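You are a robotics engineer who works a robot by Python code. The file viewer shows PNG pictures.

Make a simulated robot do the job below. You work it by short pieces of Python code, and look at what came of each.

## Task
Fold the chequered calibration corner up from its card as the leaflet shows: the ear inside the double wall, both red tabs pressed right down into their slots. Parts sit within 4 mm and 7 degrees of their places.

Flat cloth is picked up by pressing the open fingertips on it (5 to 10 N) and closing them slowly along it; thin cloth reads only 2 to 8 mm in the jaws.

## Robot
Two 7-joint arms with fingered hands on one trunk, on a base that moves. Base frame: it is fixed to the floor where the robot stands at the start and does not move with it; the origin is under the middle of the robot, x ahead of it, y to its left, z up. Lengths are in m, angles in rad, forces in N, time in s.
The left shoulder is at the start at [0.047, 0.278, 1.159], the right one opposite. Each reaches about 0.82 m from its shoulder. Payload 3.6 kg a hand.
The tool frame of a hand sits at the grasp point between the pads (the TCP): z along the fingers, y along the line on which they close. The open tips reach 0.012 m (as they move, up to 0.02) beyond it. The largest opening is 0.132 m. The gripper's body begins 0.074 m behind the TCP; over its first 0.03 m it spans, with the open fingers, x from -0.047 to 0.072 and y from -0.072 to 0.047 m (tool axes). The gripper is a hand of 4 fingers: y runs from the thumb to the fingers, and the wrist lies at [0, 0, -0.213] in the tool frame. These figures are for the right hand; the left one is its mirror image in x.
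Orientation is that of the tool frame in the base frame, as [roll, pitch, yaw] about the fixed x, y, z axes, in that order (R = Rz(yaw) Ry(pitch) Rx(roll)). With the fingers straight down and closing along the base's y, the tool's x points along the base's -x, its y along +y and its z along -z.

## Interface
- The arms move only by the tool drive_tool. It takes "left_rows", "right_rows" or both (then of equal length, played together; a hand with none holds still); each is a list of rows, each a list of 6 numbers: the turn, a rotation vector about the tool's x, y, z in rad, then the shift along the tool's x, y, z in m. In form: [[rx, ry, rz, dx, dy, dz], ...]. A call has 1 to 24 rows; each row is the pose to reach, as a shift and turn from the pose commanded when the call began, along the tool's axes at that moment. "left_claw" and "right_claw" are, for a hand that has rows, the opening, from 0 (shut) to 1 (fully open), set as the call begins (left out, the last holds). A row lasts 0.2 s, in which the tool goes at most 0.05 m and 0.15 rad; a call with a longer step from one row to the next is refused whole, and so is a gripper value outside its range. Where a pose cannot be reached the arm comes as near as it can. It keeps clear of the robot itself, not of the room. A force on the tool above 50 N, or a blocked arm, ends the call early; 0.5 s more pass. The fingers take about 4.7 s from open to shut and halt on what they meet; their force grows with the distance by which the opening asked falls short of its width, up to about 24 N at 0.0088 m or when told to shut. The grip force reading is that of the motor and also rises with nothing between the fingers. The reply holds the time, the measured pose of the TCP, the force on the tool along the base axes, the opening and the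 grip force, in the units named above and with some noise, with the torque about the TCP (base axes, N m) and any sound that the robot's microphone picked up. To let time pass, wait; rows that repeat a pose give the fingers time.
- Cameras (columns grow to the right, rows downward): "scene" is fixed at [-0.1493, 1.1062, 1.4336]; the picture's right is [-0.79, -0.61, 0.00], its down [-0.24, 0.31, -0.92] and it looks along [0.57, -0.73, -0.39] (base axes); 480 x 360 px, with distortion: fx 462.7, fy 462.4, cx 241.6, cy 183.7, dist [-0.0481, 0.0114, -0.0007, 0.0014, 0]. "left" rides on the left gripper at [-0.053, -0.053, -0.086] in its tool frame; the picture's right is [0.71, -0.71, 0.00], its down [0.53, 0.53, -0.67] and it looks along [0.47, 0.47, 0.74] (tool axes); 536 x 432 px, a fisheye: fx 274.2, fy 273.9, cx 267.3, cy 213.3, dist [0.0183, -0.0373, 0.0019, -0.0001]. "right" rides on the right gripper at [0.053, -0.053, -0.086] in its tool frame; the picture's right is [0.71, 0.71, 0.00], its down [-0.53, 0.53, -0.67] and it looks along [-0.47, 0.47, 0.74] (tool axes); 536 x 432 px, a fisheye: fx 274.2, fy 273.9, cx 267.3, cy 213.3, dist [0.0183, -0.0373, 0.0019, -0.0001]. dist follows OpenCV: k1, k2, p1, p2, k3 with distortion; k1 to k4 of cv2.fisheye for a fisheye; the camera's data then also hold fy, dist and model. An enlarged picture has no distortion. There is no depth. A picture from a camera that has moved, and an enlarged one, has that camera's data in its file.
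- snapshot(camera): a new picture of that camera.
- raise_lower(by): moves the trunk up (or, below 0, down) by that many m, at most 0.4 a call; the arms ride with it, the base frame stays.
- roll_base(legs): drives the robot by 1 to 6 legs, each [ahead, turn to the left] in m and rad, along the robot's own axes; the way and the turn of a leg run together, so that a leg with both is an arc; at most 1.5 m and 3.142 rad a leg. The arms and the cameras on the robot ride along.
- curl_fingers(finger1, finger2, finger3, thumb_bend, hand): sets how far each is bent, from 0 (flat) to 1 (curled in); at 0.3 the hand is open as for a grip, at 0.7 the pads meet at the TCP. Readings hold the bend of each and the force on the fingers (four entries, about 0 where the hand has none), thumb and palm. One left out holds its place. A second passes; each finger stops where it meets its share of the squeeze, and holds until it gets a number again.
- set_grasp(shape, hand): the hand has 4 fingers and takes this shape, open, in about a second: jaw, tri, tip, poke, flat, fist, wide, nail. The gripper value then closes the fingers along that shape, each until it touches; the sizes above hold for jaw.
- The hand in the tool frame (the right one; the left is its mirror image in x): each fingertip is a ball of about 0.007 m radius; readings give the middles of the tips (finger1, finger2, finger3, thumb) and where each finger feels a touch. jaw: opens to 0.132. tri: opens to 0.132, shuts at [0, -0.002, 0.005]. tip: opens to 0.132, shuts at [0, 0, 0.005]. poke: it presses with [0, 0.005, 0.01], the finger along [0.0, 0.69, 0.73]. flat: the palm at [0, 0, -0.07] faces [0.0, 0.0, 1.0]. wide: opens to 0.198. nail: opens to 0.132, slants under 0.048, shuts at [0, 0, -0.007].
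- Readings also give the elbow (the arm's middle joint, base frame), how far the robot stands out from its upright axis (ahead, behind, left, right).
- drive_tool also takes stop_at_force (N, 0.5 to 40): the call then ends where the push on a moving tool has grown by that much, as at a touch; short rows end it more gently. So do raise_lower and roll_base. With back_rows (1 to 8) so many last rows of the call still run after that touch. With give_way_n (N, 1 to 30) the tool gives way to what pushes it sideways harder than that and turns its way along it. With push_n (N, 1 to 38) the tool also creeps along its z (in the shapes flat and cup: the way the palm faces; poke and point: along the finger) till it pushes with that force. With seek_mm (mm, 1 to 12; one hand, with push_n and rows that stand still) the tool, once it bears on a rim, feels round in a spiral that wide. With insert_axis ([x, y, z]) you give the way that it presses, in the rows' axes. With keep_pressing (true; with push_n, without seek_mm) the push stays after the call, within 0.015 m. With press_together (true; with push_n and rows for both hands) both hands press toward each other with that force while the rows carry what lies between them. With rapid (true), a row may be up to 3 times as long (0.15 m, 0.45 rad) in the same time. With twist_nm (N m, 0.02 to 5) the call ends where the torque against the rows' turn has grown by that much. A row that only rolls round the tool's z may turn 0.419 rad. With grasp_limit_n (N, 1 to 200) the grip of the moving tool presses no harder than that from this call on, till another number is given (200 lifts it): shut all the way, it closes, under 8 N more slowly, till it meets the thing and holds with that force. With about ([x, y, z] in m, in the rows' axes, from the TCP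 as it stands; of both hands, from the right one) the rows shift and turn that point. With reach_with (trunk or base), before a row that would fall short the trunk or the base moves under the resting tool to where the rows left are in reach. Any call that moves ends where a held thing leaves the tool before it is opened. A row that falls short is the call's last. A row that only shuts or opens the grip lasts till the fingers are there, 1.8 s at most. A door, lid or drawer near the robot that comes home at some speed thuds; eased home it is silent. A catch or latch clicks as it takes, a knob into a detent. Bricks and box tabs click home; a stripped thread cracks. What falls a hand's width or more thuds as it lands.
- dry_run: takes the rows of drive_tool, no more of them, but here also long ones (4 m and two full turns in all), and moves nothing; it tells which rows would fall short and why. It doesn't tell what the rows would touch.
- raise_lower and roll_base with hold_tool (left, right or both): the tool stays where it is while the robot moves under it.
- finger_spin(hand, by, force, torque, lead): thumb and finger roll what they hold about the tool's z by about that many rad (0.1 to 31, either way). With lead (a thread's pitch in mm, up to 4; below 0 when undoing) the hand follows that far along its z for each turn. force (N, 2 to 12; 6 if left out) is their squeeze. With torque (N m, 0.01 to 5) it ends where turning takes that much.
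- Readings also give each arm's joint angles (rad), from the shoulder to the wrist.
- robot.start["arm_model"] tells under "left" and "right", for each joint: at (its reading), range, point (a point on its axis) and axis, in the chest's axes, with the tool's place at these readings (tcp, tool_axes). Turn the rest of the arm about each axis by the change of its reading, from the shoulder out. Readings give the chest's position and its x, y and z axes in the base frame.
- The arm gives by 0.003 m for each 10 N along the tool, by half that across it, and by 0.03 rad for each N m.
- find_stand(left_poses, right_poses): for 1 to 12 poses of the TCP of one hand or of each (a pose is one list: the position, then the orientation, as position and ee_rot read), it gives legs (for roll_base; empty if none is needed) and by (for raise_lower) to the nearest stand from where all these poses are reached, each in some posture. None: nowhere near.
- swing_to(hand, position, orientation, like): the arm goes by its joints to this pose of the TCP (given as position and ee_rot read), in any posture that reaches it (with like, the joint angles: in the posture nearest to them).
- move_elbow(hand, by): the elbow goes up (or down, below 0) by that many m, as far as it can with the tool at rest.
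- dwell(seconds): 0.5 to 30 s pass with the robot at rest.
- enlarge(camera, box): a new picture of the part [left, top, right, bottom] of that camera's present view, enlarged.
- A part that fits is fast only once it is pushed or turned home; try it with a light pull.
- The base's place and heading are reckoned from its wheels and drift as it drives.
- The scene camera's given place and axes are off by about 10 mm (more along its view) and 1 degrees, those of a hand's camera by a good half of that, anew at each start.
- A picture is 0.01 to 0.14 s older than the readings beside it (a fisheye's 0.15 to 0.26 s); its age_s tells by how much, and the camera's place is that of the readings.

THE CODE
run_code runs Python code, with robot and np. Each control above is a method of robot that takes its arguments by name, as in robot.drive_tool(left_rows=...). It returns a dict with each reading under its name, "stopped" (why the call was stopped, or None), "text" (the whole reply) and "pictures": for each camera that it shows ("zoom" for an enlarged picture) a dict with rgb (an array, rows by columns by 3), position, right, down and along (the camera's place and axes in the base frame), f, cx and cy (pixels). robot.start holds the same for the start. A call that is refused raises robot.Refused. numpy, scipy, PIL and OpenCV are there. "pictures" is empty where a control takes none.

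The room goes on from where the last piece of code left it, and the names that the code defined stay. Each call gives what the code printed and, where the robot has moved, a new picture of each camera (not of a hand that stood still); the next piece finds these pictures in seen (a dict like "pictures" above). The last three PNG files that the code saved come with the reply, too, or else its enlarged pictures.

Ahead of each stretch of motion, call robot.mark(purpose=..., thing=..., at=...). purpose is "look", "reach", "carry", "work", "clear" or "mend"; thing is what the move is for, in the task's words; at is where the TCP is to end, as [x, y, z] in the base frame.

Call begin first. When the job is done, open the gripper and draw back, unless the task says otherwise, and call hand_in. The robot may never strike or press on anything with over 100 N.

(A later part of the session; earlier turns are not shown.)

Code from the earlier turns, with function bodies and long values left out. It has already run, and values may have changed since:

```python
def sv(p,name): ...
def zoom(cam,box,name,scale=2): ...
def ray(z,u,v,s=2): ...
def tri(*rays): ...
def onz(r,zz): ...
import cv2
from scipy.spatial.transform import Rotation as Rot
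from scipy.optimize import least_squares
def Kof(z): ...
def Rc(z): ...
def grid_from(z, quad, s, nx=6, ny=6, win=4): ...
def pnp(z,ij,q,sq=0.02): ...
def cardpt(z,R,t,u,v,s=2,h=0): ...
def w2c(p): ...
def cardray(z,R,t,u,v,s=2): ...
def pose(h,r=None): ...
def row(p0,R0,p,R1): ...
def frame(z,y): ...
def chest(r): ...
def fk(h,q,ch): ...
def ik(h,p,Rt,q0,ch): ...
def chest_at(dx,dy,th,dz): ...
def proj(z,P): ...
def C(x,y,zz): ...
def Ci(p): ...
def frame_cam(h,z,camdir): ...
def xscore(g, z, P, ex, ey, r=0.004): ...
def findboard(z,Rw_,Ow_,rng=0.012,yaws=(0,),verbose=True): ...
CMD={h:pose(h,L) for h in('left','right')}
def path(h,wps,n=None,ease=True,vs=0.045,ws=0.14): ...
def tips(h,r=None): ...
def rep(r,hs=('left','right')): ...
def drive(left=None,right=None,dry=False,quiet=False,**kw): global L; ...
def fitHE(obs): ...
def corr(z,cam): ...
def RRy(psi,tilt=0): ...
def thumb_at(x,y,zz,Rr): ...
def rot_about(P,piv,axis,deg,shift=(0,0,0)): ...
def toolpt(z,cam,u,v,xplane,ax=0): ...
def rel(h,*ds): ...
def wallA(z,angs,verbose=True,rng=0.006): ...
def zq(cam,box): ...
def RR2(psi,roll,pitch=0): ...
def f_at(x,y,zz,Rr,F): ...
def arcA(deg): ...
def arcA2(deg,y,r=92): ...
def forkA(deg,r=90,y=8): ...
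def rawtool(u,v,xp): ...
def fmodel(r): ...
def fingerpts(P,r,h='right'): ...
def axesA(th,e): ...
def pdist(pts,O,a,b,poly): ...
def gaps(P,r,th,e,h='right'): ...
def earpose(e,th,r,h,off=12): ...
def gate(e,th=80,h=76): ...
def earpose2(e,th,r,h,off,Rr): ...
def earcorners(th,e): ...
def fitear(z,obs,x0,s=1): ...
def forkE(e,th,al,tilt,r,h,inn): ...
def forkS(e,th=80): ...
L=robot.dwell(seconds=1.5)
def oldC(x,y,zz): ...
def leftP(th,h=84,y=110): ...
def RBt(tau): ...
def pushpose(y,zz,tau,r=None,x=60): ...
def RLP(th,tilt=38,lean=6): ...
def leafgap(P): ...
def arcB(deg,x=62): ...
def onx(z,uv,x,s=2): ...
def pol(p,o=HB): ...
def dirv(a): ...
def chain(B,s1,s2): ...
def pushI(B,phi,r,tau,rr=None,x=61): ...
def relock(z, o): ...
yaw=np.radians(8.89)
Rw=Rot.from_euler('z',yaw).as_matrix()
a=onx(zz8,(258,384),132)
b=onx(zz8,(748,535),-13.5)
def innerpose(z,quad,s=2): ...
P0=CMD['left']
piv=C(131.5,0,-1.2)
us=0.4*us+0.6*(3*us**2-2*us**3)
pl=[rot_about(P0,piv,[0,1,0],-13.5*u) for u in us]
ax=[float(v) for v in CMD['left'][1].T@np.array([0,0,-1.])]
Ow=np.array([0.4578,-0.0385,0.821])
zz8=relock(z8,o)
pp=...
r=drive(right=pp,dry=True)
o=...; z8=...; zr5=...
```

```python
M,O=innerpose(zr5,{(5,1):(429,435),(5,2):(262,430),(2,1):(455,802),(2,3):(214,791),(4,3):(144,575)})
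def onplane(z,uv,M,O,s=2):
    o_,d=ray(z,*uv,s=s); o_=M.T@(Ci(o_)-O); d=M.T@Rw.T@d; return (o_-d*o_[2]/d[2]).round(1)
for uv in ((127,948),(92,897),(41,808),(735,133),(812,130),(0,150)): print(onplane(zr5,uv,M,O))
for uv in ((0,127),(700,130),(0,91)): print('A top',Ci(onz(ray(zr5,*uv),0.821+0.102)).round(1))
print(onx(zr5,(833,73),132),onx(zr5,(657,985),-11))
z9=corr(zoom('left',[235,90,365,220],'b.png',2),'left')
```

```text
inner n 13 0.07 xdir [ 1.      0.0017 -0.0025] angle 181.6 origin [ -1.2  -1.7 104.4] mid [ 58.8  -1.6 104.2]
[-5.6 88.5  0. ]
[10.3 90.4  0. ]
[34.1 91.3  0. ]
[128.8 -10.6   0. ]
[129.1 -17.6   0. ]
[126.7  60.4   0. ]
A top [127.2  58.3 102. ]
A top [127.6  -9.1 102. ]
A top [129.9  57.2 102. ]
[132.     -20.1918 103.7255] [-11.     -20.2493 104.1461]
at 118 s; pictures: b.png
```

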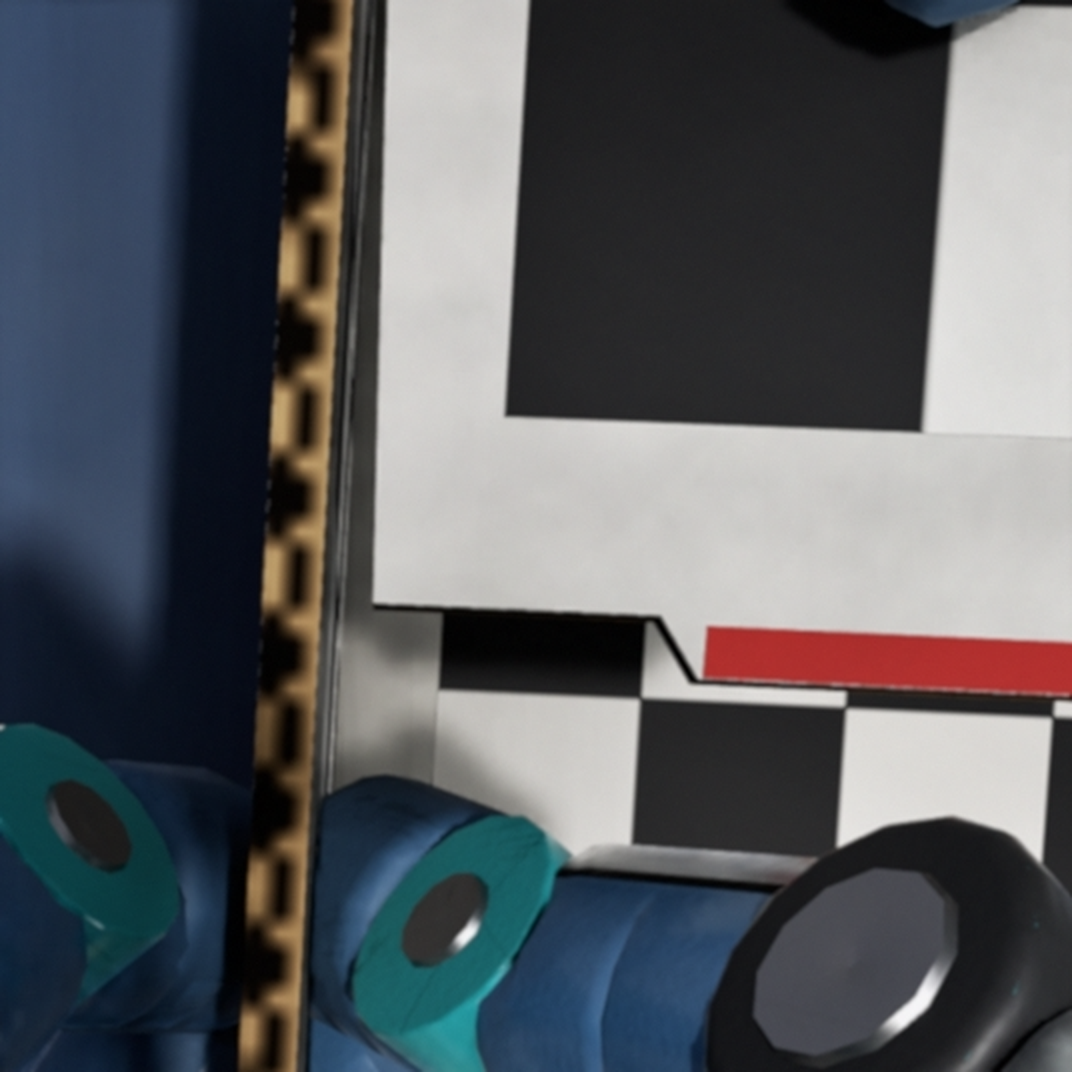

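```python
CMD['right']=(pose('right',L)[0],CMD['right'][1])
RV=RBt(0)
def strad(sep,zz,yo=-30.,x=60): return (C(x,yo+sep/2,zz+5),RV)
def claw_of(sep): return float(np.clip((sep*2**.5-14)/132,0,1))
robot.mark(purpose='work',thing='inner panel of the double wall (fold it down)',at=list(strad(55,48)[0]))
drive(right=path('right',[strad(84,88)],n=5),quiet=True)
seps=[81,77,73,69,65,61,57,55]
drive(right=[strad(s_,103.5-np.sqrt(68.5**2-(s_-30+15)**2)-3*(s_>79)) for s_ in seps],right_claw=claw_of(55),grasp_limit_n=200); print(tips('right').round(1))
z8=corr(zoom('left',[260,0,490,270],'b.png',2),'left'); o=findboard(z8,Rw,Ow,rng=0.008,yaws=(-0.03,0,0.03))
zr5=corr(zoom('right',[170,0,370,200],'a.png',2),'right')
```

```text
left_still pressing with : 13
left_touch : [[-0.0057, -0.0025, 0.0045], [0.0019, 0.0049, 0.0057], [0.0055, 0.0025, 0.0084], [-0.0022, -0.0043, 0.0041]]
right_touch : [None, None, [-0.0326, 0.004, 0.01], None]
right joints allow a turn about the tool's z of : [2.269, -3.665]
left tcp(card) [131.6 109.4  83.3] F [-0.2, 1.5, 14.0] M [-0.04, 0.12, -0.05] ff [21.5, 27.3, 28.2, 0.1, 19.1, 0.1] w 0.0063
right tcp(card) [60.3 -1.6 52.8] F [-1.9, 1.7, 0.8] M [0.04, 0.0, -0.02] ff [0.0, 0.0, 1.2, 0.0, 0.2, 0.1] w 0.0619
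[[ 89.9 -30.7  47.9]
 [ 31.5 -31.6  47.9]
 [ 36.   22.2  49.1]
 [ 85.   23.   49.2]]
n 17 err 0.10 [0.0803 0.424  8.8666] [ 0.4583 -0.0396  0.8225]
at 122 s; pictures: scene, right, b.png, a.png
```

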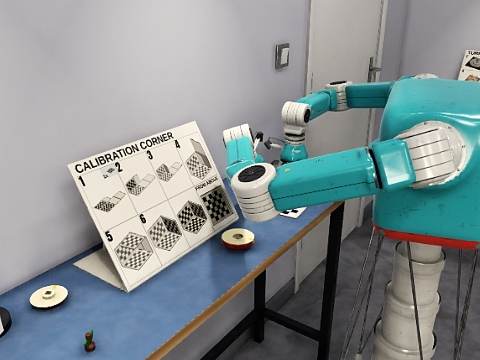

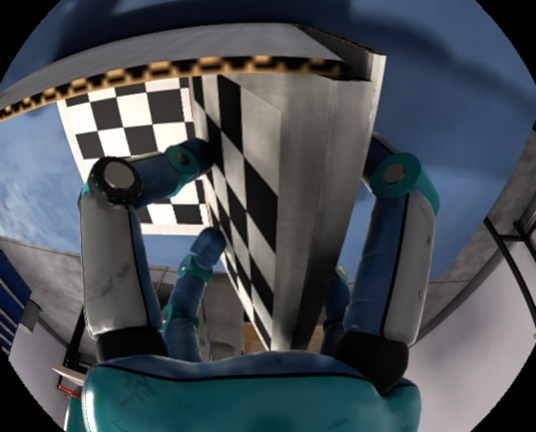

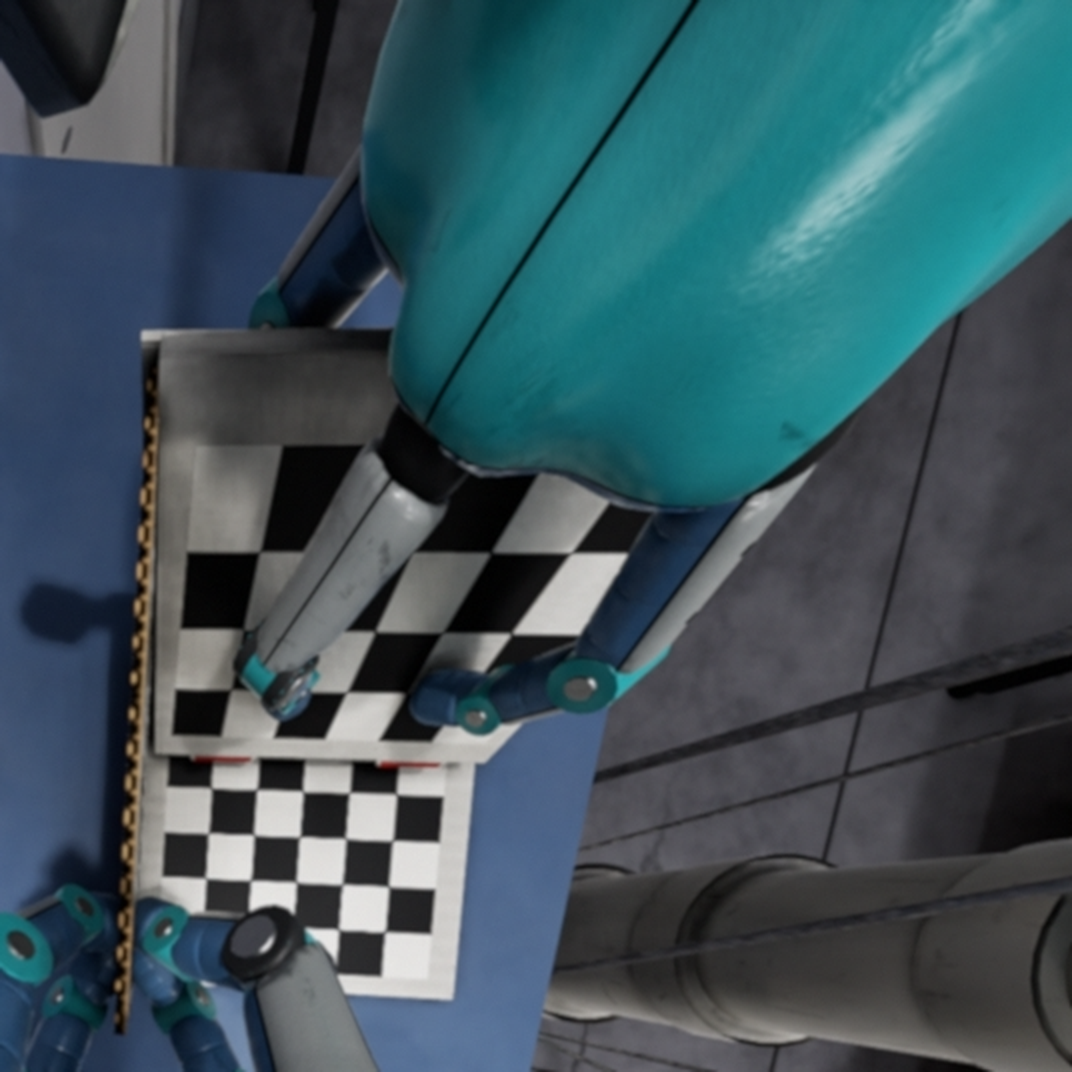

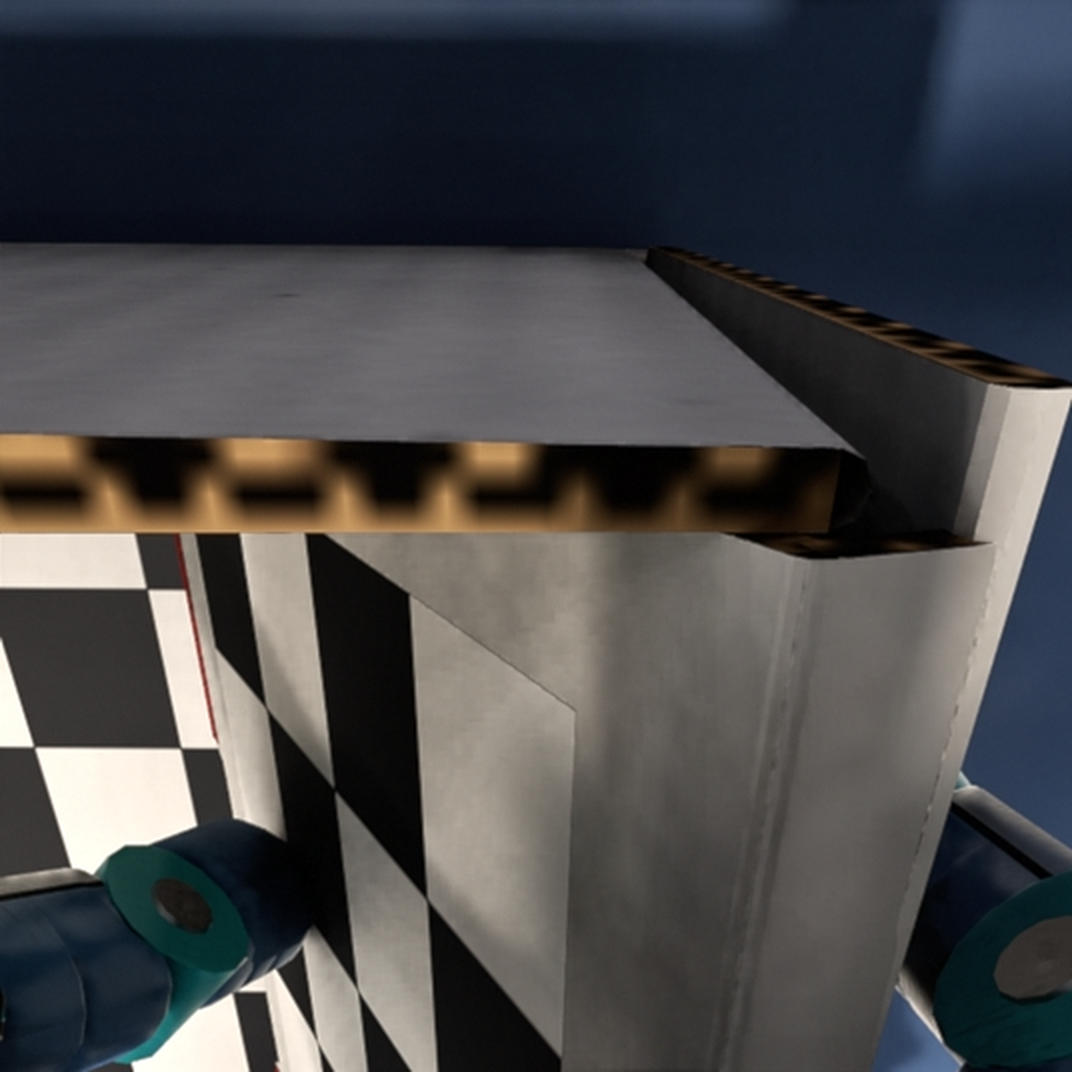

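```python
print(L['right_fingertips'],L['right_bend'])
drive(right=[strad(s_,zz_,yo_) for s_,zz_,yo_ in ((51,46,-29),(47,44.3,-28.3),(43,43,-27.6),(39,42,-27.2),(38,41.8,-27))],right_claw=claw_of(38)); print(tips('right').round(1),L['right_fingertips'])
z8=corr(zoom('left',[260,0,460,170],'b.png',2),'left')
zr5=corr(zoom('right',[170,0,370,200],'a.png',2),'right')
```

```text
[[0.0415, -0.0001, 0.0049], [0.0006, 0.0415, 0.0048], [-0.034, 0.0001, 0.0037], [0.0003, -0.0349, 0.0037]] [0.49, 0.49, 0.54, 0.52]
left_still pressing with : 13
left_touch : [[-0.0057, -0.0017, 0.0043], [0.0027, 0.0053, 0.0052], [0.0056, 0.0033, 0.0091], [-0.0019, -0.0041, 0.0048]]
right_touch : [[0.0243, -0.0037, 0.003], [-0.0043, 0.0237, 0.0035], [-0.0145, 0.0042, 0.0045], None]
right joints allow a turn about the tool's z of : [2.443, -3.665]
left tcp(card) [131.3 110.   82.4] F [0.0, 0.7, 13.8] M [-0.04, 0.13, -0.04] ff [21.5, 27.0, 28.6, 0.1, 18.4, 0.1] w 0.0062
right tcp(card) [58.6 -8.8 47. ] F [-1.1, -1.4, 0.1] M [-0.01, 0.03, -0.01] ff [1.2, 1.2, 1.3, 0.0, 0.3, 0.0] w 0.0418
[[ 78.8 -28.4  44.4]
 [ 39.1 -28.2  44.2]
 [ 44.5   4.1  45.1]
 [ 73.    5.8  43.6]] [[0.0282, -0.0003, 0.0026], [-0.0002, 0.0275, 0.0028], [-0.019, 0.0007, 0.0019], [0.0, -0.0205, 0.0034]]
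at 124 s; pictures: scene, right, b.png, a.png
```

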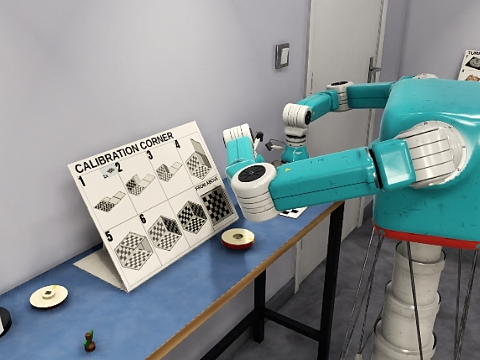

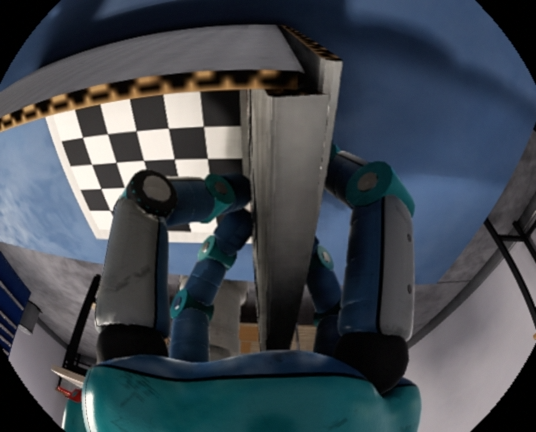

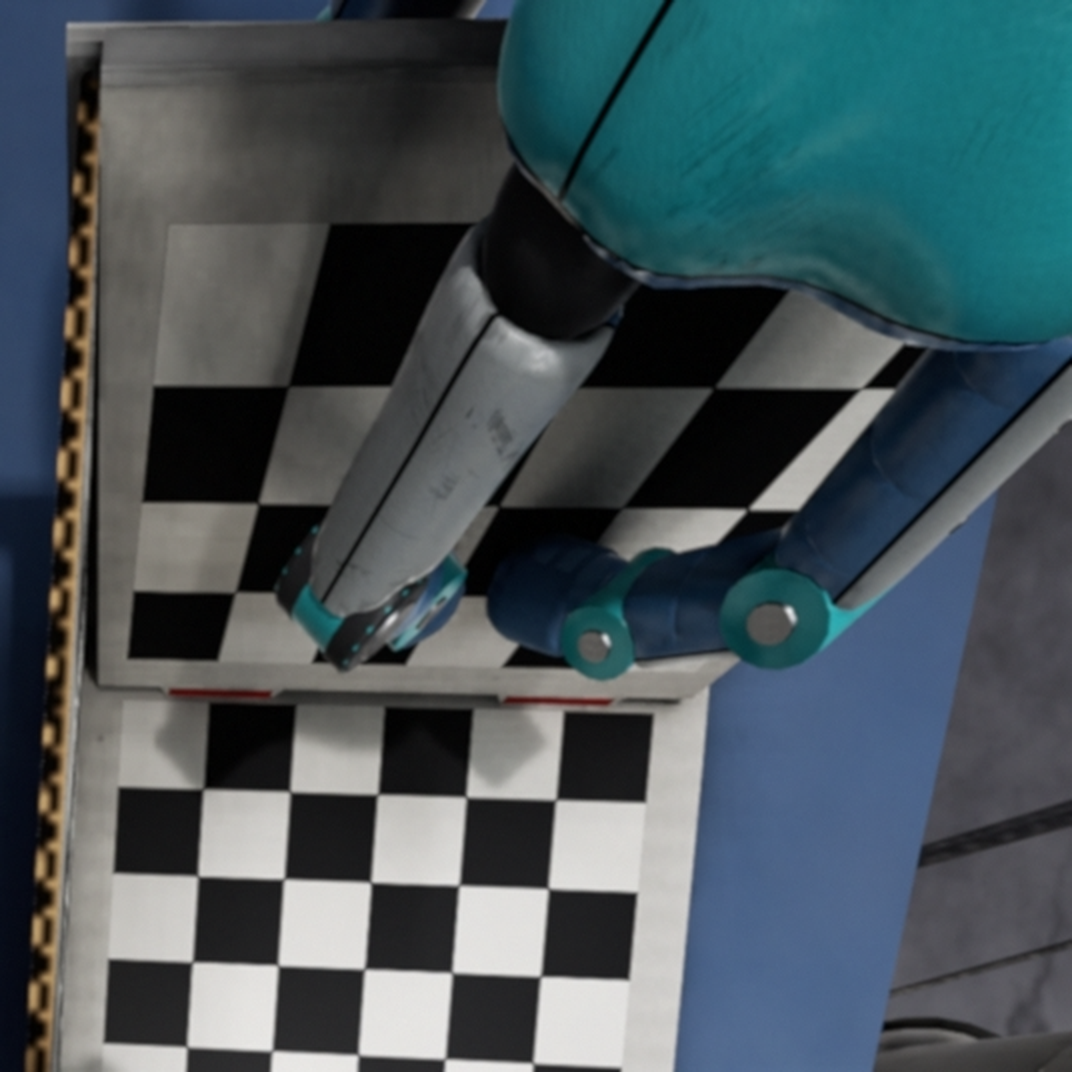

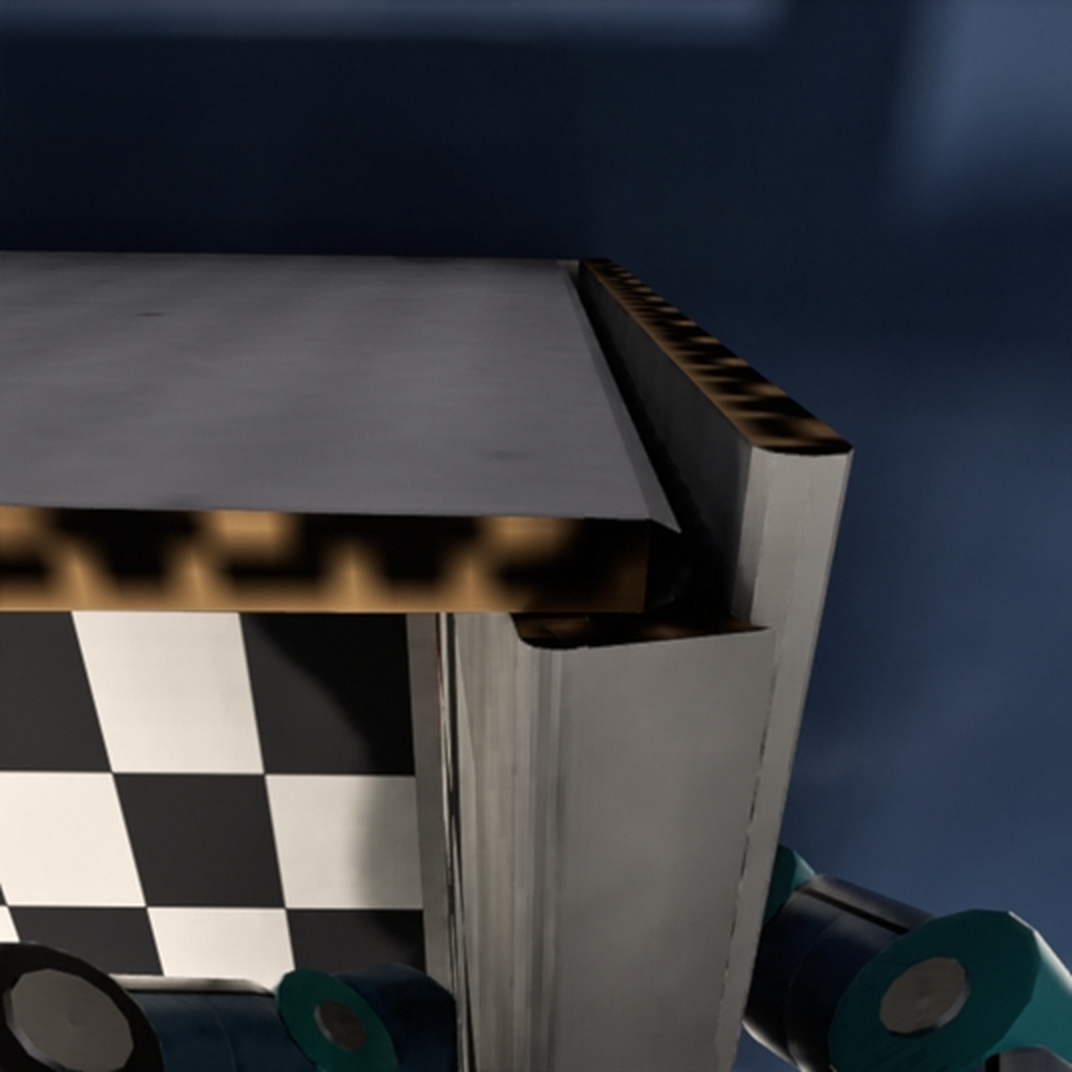

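```python
robot.mark(purpose='work',thing='red tabs (bring them over their slots)',at=list(rel('right',(0,-5,-0.5))[0][0]))
drive(right=rel('right',(0,-1.5,-0.2),(0,-3,-0.4),(0,-4.3,-0.5),(0,-5,-0.5)),right_claw=claw_of(20),grasp_limit_n=10); print(tips('right').round(1),L['right_fingertips'],L['right_finger_force'])
z8=corr(zoom('left',[260,0,460,170],'b.png',2),'left')
zr5=corr(zoom('right',[170,0,370,200],'a.png',2),'right')
z9=corr(zoom('left',[280,35,450,100],'c.png',2),'left')
```

```text
STOP: stopped in row 2 (right hand): the held thing left the tool; the commanded pose is now the measured one
left_still pressing with : 13
left_touch : [[-0.0056, -0.0026, 0.0043], [0.0012, 0.0051, 0.0053], [0.0064, 0.0033, 0.0087], [-0.0017, -0.0048, 0.0039]]
right_touch : [[0.0173, -0.0045, 0.0027], [-0.0032, 0.0165, 0.0019], [-0.0056, 0.003, 0.0011], [0.0028, -0.0053, 0.001]]
right joints allow a turn about the tool's z of : [2.443, -3.665]
stopped in row 2 (right hand) : the held thing left the tool; the commanded pose is now the measured one
left tcp(card) [131.4 110.2  82.4] F [-0.4, 1.8, 12.4] M [0.01, 0.1, -0.08] ff [21.0, 29.0, 29.0, 0.0, 20.0, 0.1] w 0.0066
right tcp(card) [ 60.3 -12.8  46. ] F [-0.8, -2.5, 0.2] M [-0.01, -0.02, -0.02] ff [3.1, 2.9, 2.6, 0.0, 0.9, 0.0] w 0.0285
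[[ 75.6 -28.   44.5]
 [ 46.7 -27.7  44. ]
 [ 53.8  -6.4  44.2]
 [ 67.7  -6.   44.3]] [[0.0216, 0.0, 0.0015], [0.0009, 0.0201, 0.0021], [-0.0091, 0.0, 0.0018], [0.0005, -0.01, 0.0017]] 8.3
at 125 s; pictures: scene, right, b.png, a.png, c.png
```

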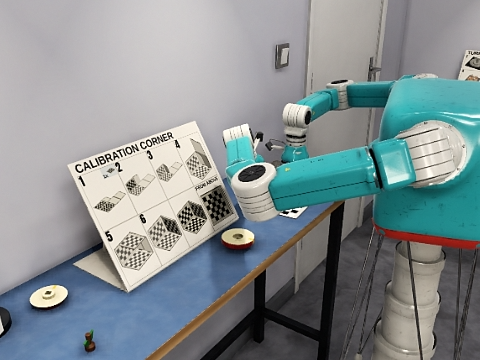

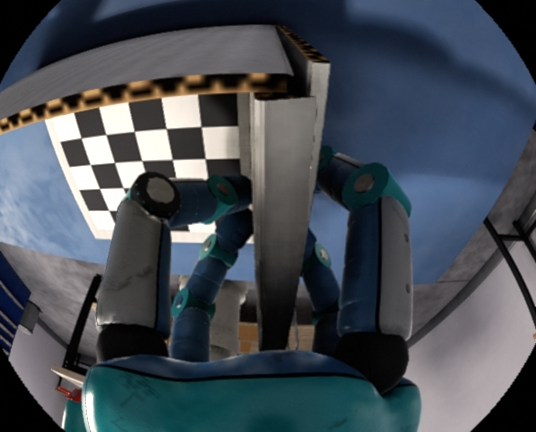

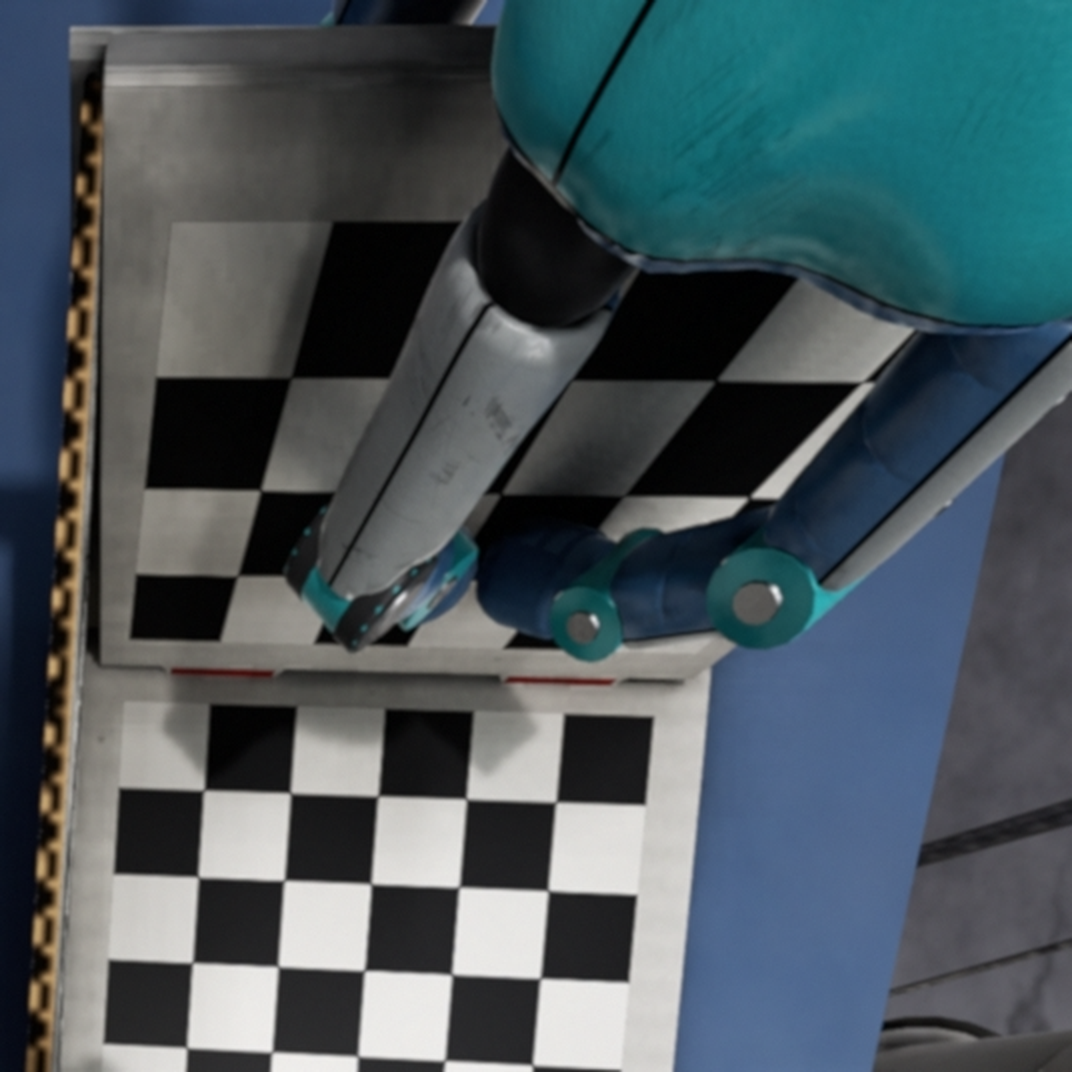

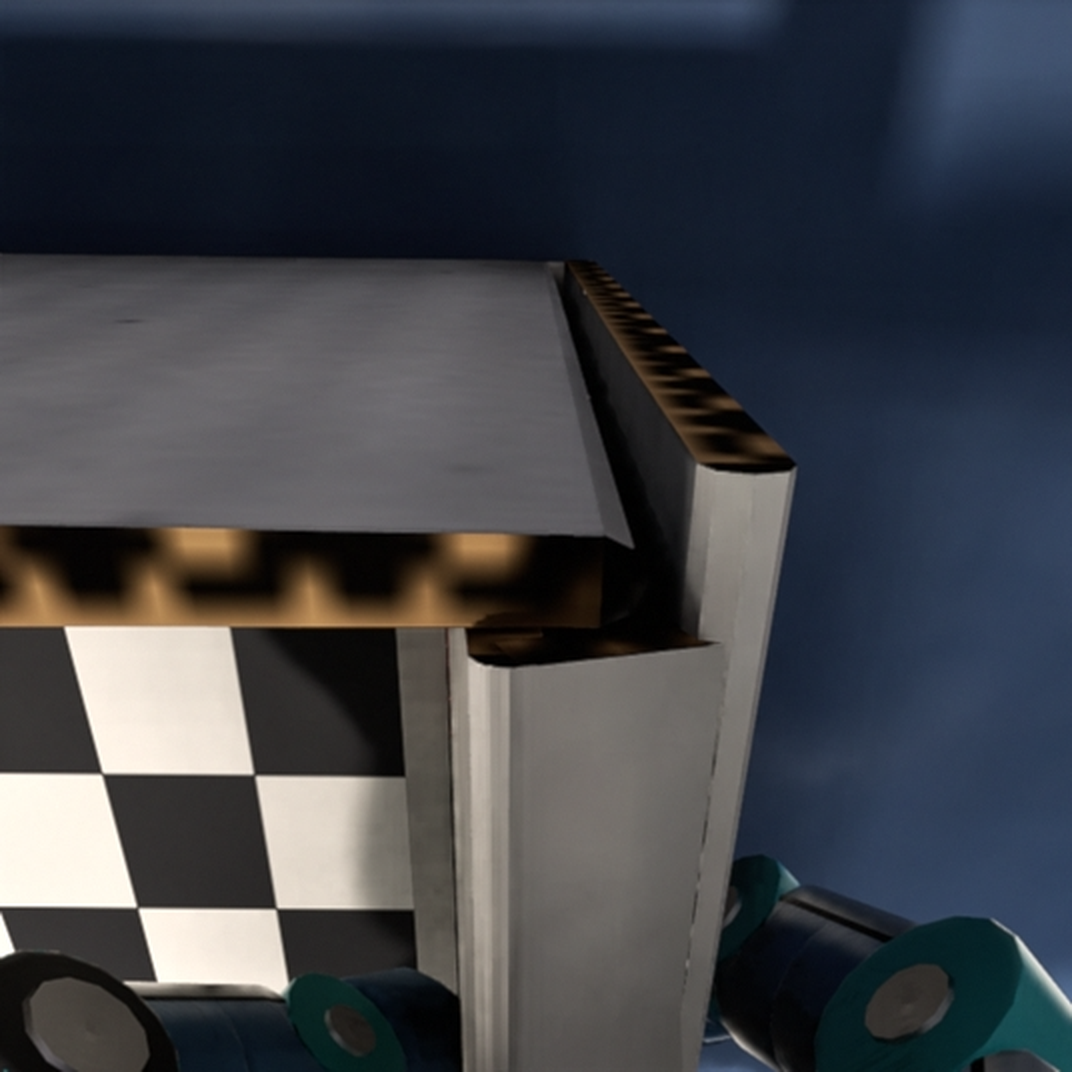

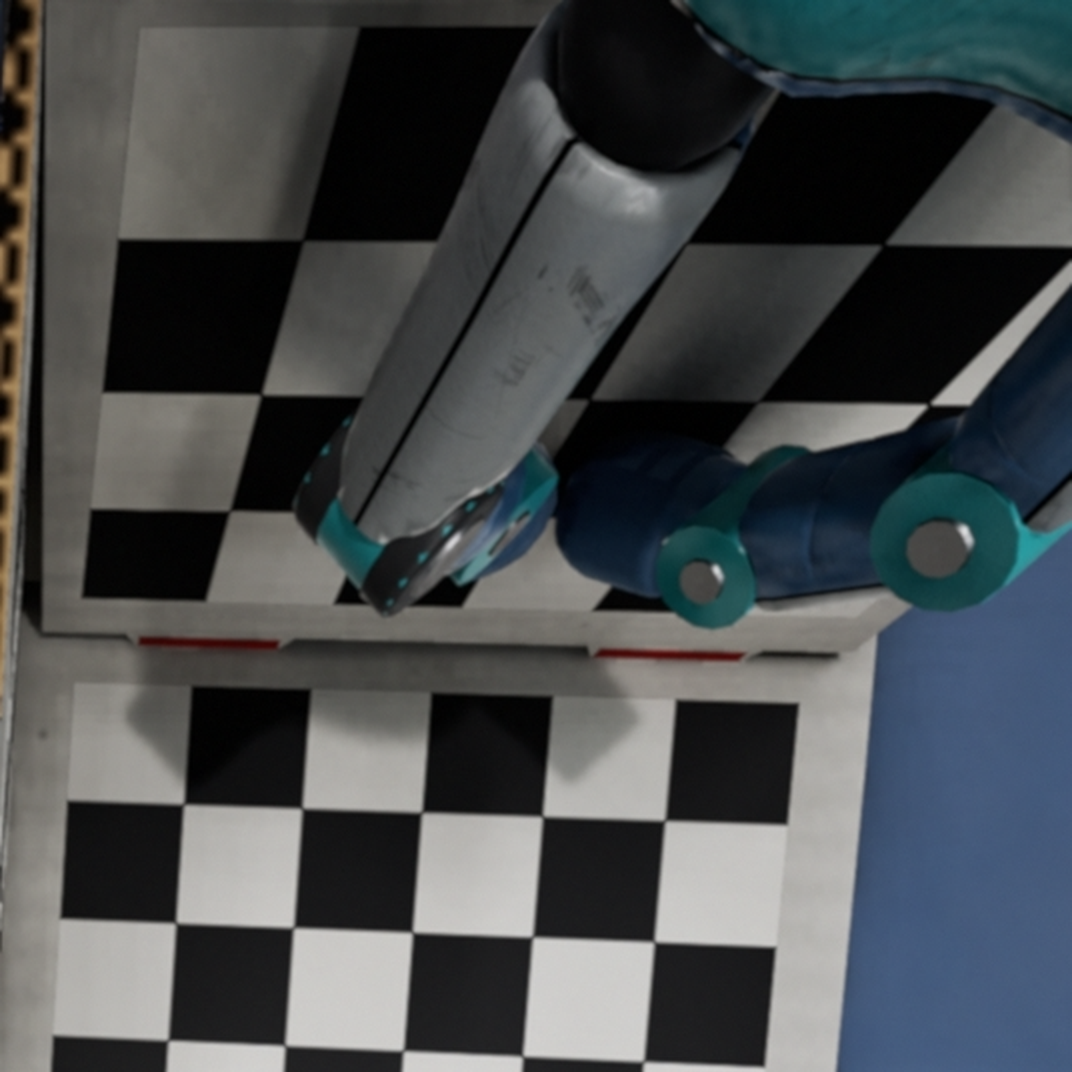

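```python
print([l for l in L['text'].split('\n') if 'ound' in l or 'lick' in l])
o=findboard(z9,Rw,Ow,rng=0.006); zz9=relock(z9,o)
M,O=innerpose(zz9,{(5,1):(303,241),(5,2):(261,394),(5,3):(231,511),(3,2):(591,399),(2,2):(759,402),(2,1):(885,245)})
for uv in ((139,647),(279,649),(596,658),(740,661),(42,633),(838,652),(292,640),(140,637)):
    q=onplane(zz9,uv,M,O); print(q,(O+M@q).round(1))
z10=corr(zoom('left',[285,42,345,85],'c.png',2),'left')
z11=corr(zoom('scene',[262,180,322,225],'b.png',2),'scene')
```

```text
[]
n 10 err 0.02 [0.0457 0.1454 8.6141] [ 0.4576 -0.0386  0.822 ]
Traceback (most recent call last):
  File "code81", line 4, in <module>
    M,O=innerpose(zz9,{(5,1):(303,241),(5,2):(261,394),(5,3):(231,511),(3,2):(591,399),(2,2):(759,402),(2,1):(885,245)})
        ~~~~~~~~~^^^^^^^^^^^^^^^^^^^^^^^^^^^^^^^^^^^^^^^^^^^^^^^^^^^^^^^^^^^^^^^^^^^^^^^^^^^^^^^^^^^^^^^^^^^^^^^^^^^^^^^
  File "code74", line 10, in innerpose
    ij,q,e=grid_from(z,quad,s,nx=6,ny=4)
           ~~~~~~~~~^^^^^^^^^^^^^^^^^^^^
  File "code8", line 16, in grid_from
    q=cv2.cornerSubPix(g,p.copy().reshape(-1,1,2),(win,win),(-1,-1),(3,50,0.001)).reshape(-1,2)
      ~~~~~~~~~~~~~~~~^^^^^^^^^^^^^^^^^^^^^^^^^^^^^^^^^^^^^^^^^^^^^^^^^^^^^^^^^^^
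cv2.error: OpenCV(4.12.0) /io/opencv/modules/imgproc/src/cornersubpix.cpp:99: error: (-215:Assertion failed) Rect(0, 0, src.cols, src.rows).contains(cT) in function 'cornerSubPix'
at 125 s; pictures: none, as the robot has not moved
```

```python
def innerpose2(z,quad,s=2,win=5):
    ij=np.float32(list(quad.keys())); q=(np.float32(list(quad.values()))+0.5)/s-0.5
    q=cv2.cornerSubPix(cv2.cvtColor(z['rgb'],cv2.COLOR_RGB2GRAY),q.reshape(-1,1,2),(win,win),(-1,-1),(3,50,0.001)).reshape(-1,2)
    def MO(x):
        a=np.radians(x[3]); ey=np.array([0,-np.cos(a),np.sin(a)]); ex=np.array([1.,0,0]); return np.array([ex,ey,np.cross(ex,ey)]).T,x[:3]
    def f(x):
        M,O=MO(x); return (proj(z,[C(*(O+M@[i*20,j*20,0])) for i,j in ij])-q).ravel()
    r=least_squares(f,[0,-11,92,270]); print('inner origin',r.x[:3].round(2),'angle',r.x[3].round(2),'res',np.abs(r.fun).max().round(2)); return MO(r.x)
QI={(5,1):(303,241),(5,2):(261,394),(5,3):(231,511),(2,2):(759,402),(2,1):(885,245)}
M,O=innerpose2(zz9,QI)
for uv in ((139,647),(279,649),(596,658),(740,661),(42,633),(838,652),(292,640),(140,637)):
    q=onplane(zz9,uv,M,O); print(q,(O+M@q).round(1))
z10=corr(zoom('left',[285,42,345,85],'c.png',2),'left')
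z11=corr(zoom('scene',[262,180,322,225],'b.png',2),'scene')
```

```text
inner origin [  0.12 -11.51  91.6 ] angle 266.65 res 0.19
[109.1  92.1   0. ] [109.2  -6.1  -0.3]
[85.6 91.7  0. ] [85.7 -6.2  0.1]
[33.3 91.8  0. ] [33.4 -6.1 -0. ]
[10.2 91.6  0. ] [10.3 -6.2  0.2]
[125.8  89.    0. ] [125.9  -6.3   2.7]
[-3.3 88.5  0. ] [-3.2 -6.3  3.2]
[84.1 89.1  0. ] [84.2 -6.3  2.6]
[109.3  89.4   0. ] [109.4  -6.3   2.3]
at 125 s; pictures: c.png, b.png
```

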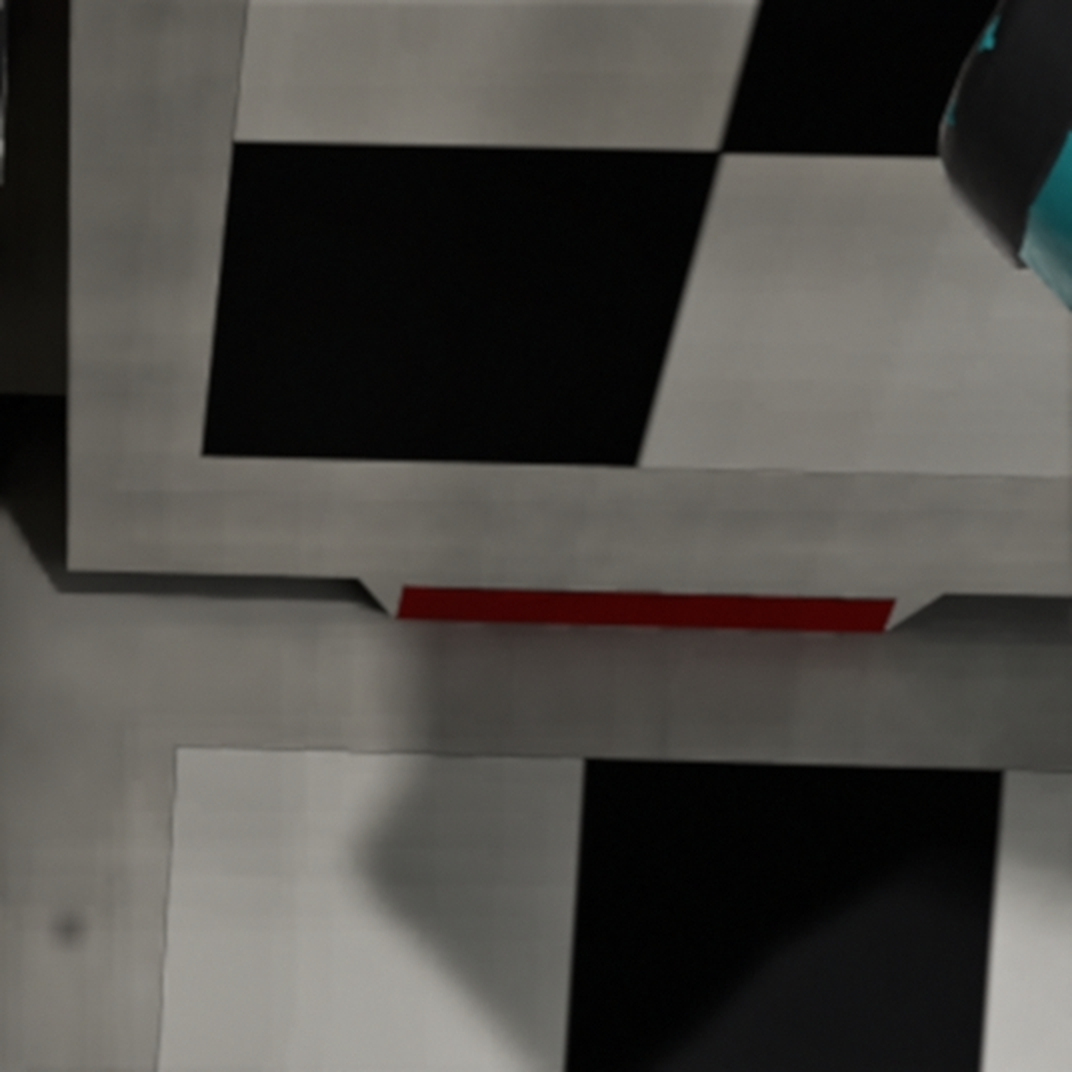

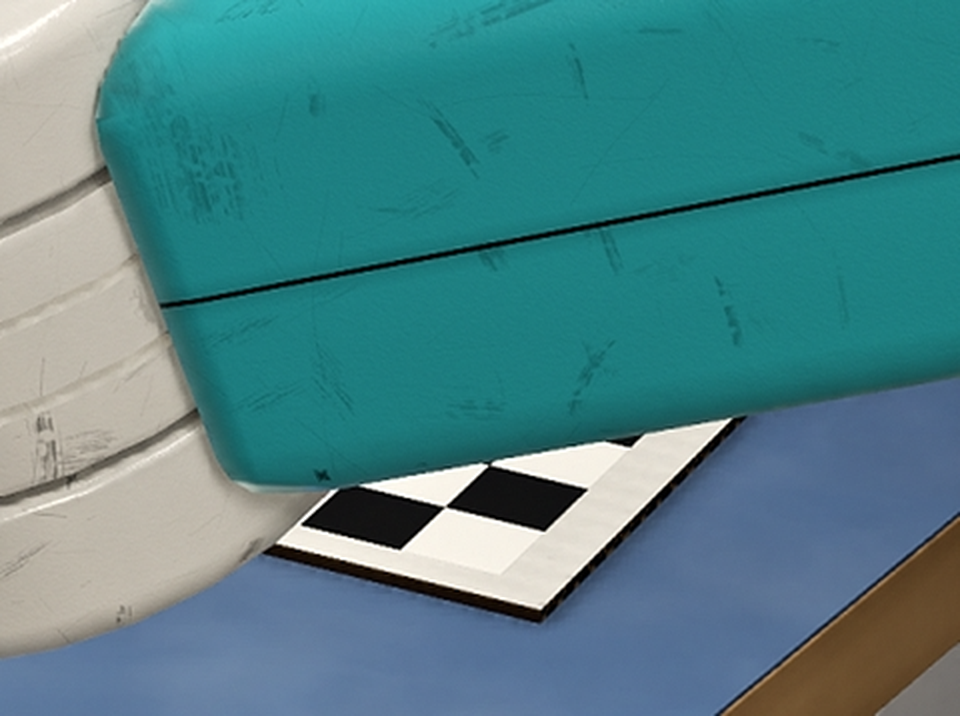

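```python
CMD['right']=pose('right',L)
drive(right=rel('right',(0,-0.8,0),(0,-1.6,0),(0,-2.4,0),(0,-3.0,0)),right_claw=claw_of(16),grasp_limit_n=14); print(tips('right').round(1),L['right_fingertips'],L['right_finger_force'])
def tabs(name='c.png'):
    z9=corr(zoom('left',[280,35,450,100],name,2),'left'); o=findboard(z9,Rw,Ow,rng=0.008); zz9=relock(z9,o)
    global M,O
    best=None
    g=cv2.cvtColor(z9['rgb'],cv2.COLOR_RGB2GRAY).astype(float); ks=list(QI); sg=np.array([1 if (i+j)%2==0 else -1 for i,j in ks])
    for dy in np.arange(-6,6.1,0.5):
      for dz in np.arange(-4,2.1,0.5):
        P=np.array([C(*(O+M@[i*20,j*20,0]+[0,dy*(j*20+13)/104,dz])) for i,j in ks])
        v=xscore(g,zz9,P,Rw[:,0],Rw@M[:,1],0.0007); s=(sg*(v[2]+v[3]-v[0]-v[1])).sum()
        if best is None or s>best[0]: best=(s,P)
    M,O=innerpose2(zz9,dict(zip(ks,map(tuple,proj(zz9,best[1])))),s=1)
    print('tab tip',(O+M@[60,91.8,0]).round(1))
tabs()
zr5=corr(zoom('right',[170,0,370,200],'a.png',1),'right')
```

```text
left_still pressing with : 13
left_touch : [[-0.0052, -0.0027, 0.0042], [0.002, 0.0055, 0.005], [0.0061, 0.0029, 0.0091], [-0.0017, -0.0056, 0.0043]]
right_touch : [[0.0151, -0.0029, 0.0021], [-0.0036, 0.015, 0.0025], [-0.0048, 0.0029, 0.0049], [0.0027, -0.004, 0.0009]]
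right joints allow a turn about the tool's z of : [2.443, -3.665]
left tcp(card) [131.4 110.1  82.3] F [-0.1, 0.3, 14.1] M [-0.05, 0.13, -0.08] ff [21.3, 28.8, 29.2, 0.1, 19.7, 0.0] w 0.0066
right tcp(card) [ 60.5 -13.4  47.1] F [0.6, 2.8, 0.3] M [0.02, 0.02, -0.02] ff [7.0, 7.5, 13.3, 0.0, 6.3, 0.1] w 0.0231
[[ 72.5 -26.4  45.5]
 [ 47.8 -26.2  45. ]
 [ 55.7  -7.1  46.3]
 [ 66.3  -7.5  46.5]] [[0.0177, 0.0007, 0.0016], [0.0, 0.018, 0.0021], [-0.0078, -0.0011, 0.0008], [0.0, -0.0083, 0.0006]] 14.3
n 9 err 0.03 [-0.0852  0.1683  8.4375] [ 0.457  -0.0385  0.8225]
inner origin [  0.18 -12.    91.5 ] angle 270.02 res 0.22
tab tip [ 60.2 -12.   -0.3]
at 126 s; pictures: scene, right, c.png, a.png
```

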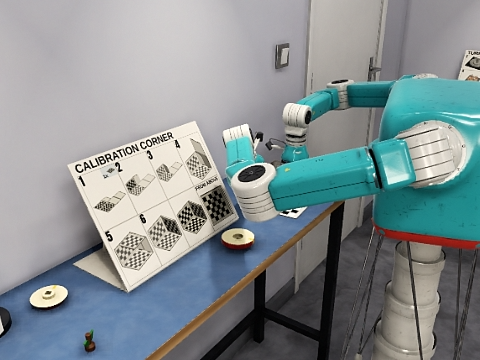

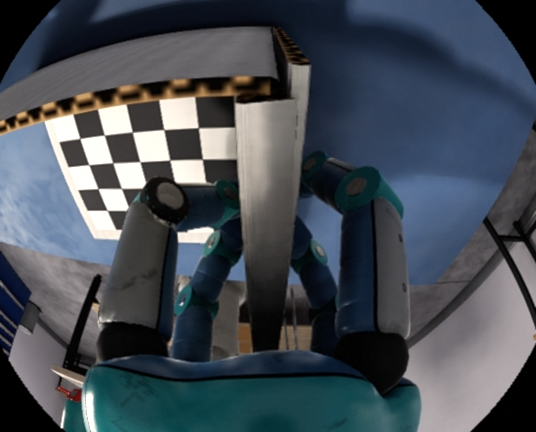

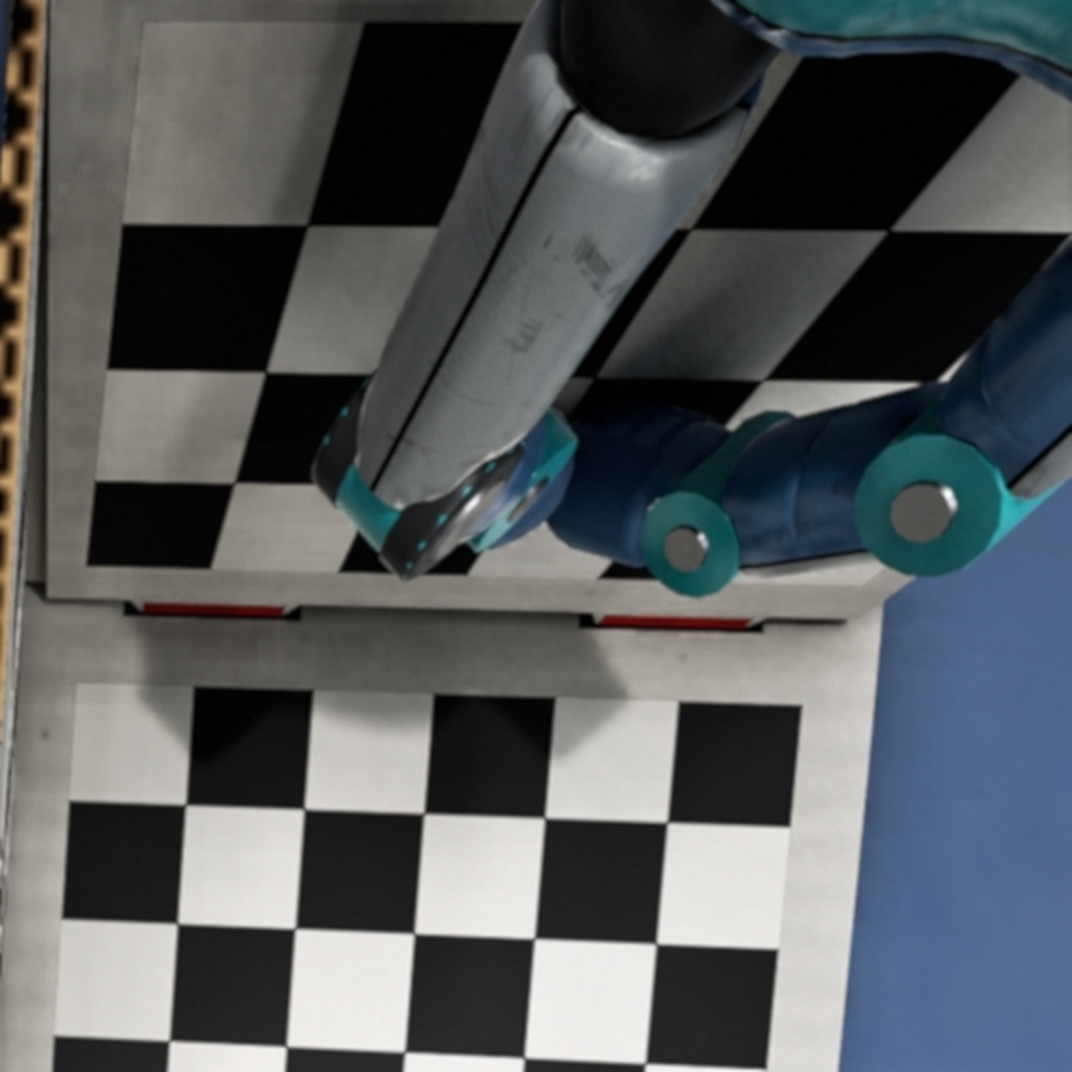

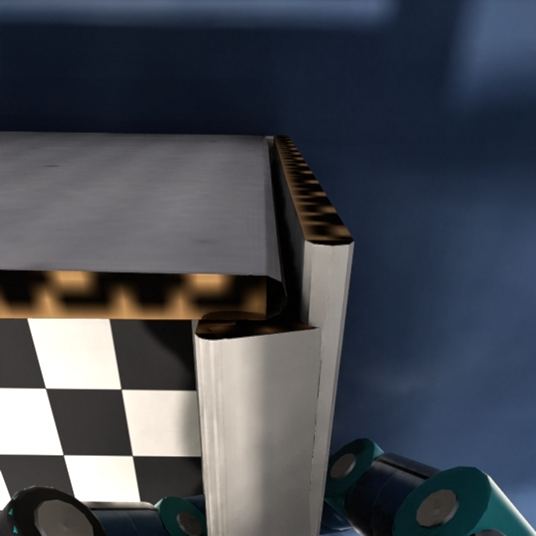

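```python
CMD['right']=pose('right',L)
robot.mark(purpose='work',thing='red tabs (press them down into their slots)',at=list(rel('right',(0,0,-4))[0][0]))
drive(right=rel('right',(0,0,-1),(0,0,-2),(0,0,-3)),push_n=20); print(tips('right').round(1),L['right_finger_force'])
tabs()
zr5=corr(zoom('right',[170,0,370,200],'a.png',1),'right')
```

```text
left_still pressing with : 13
left_touch : [[-0.0051, -0.0024, 0.0031], [0.0021, 0.0051, 0.0037], [0.0067, 0.0027, 0.0091], [-0.0021, -0.004, 0.0041]]
right_touch : [[0.015, -0.0037, 0.0055], [-0.0028, 0.0157, 0.0049], [-0.005, 0.0025, 0.0053], [0.0014, -0.0042, 0.0006]]
right joints allow a turn about the tool's z of : [2.443, -3.665]
left tcp(card) [131.1 110.   82.3] F [1.0, -0.2, 14.2] M [-0.04, 0.09, -0.03] ff [21.7, 29.5, 29.4, 0.1, 19.2, 0.1] w 0.0066
right tcp(card) [ 59.7 -13.2  45.1] F [-1.1, -0.5, 20.6] M [-0.1, 0.05, -0.11] ff [12.7, 11.8, 17.6, 0.1, 9.4, 0.0] w 0.0234
[[ 71.7 -26.2  43.6]
 [ 47.  -25.9  42.9]
 [ 54.9  -6.9  44.3]
 [ 64.3  -8.3  44.1]] 13.8
n 12 err 0.04 [0.029  0.2105 8.5915] [ 0.4568 -0.0394  0.8219]
inner origin [  0.15 -11.88  91.64] angle 270.07 res 0.2
tab tip [ 60.1 -12.   -0.2]
at 127 s; pictures: scene, c.png, a.png
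```

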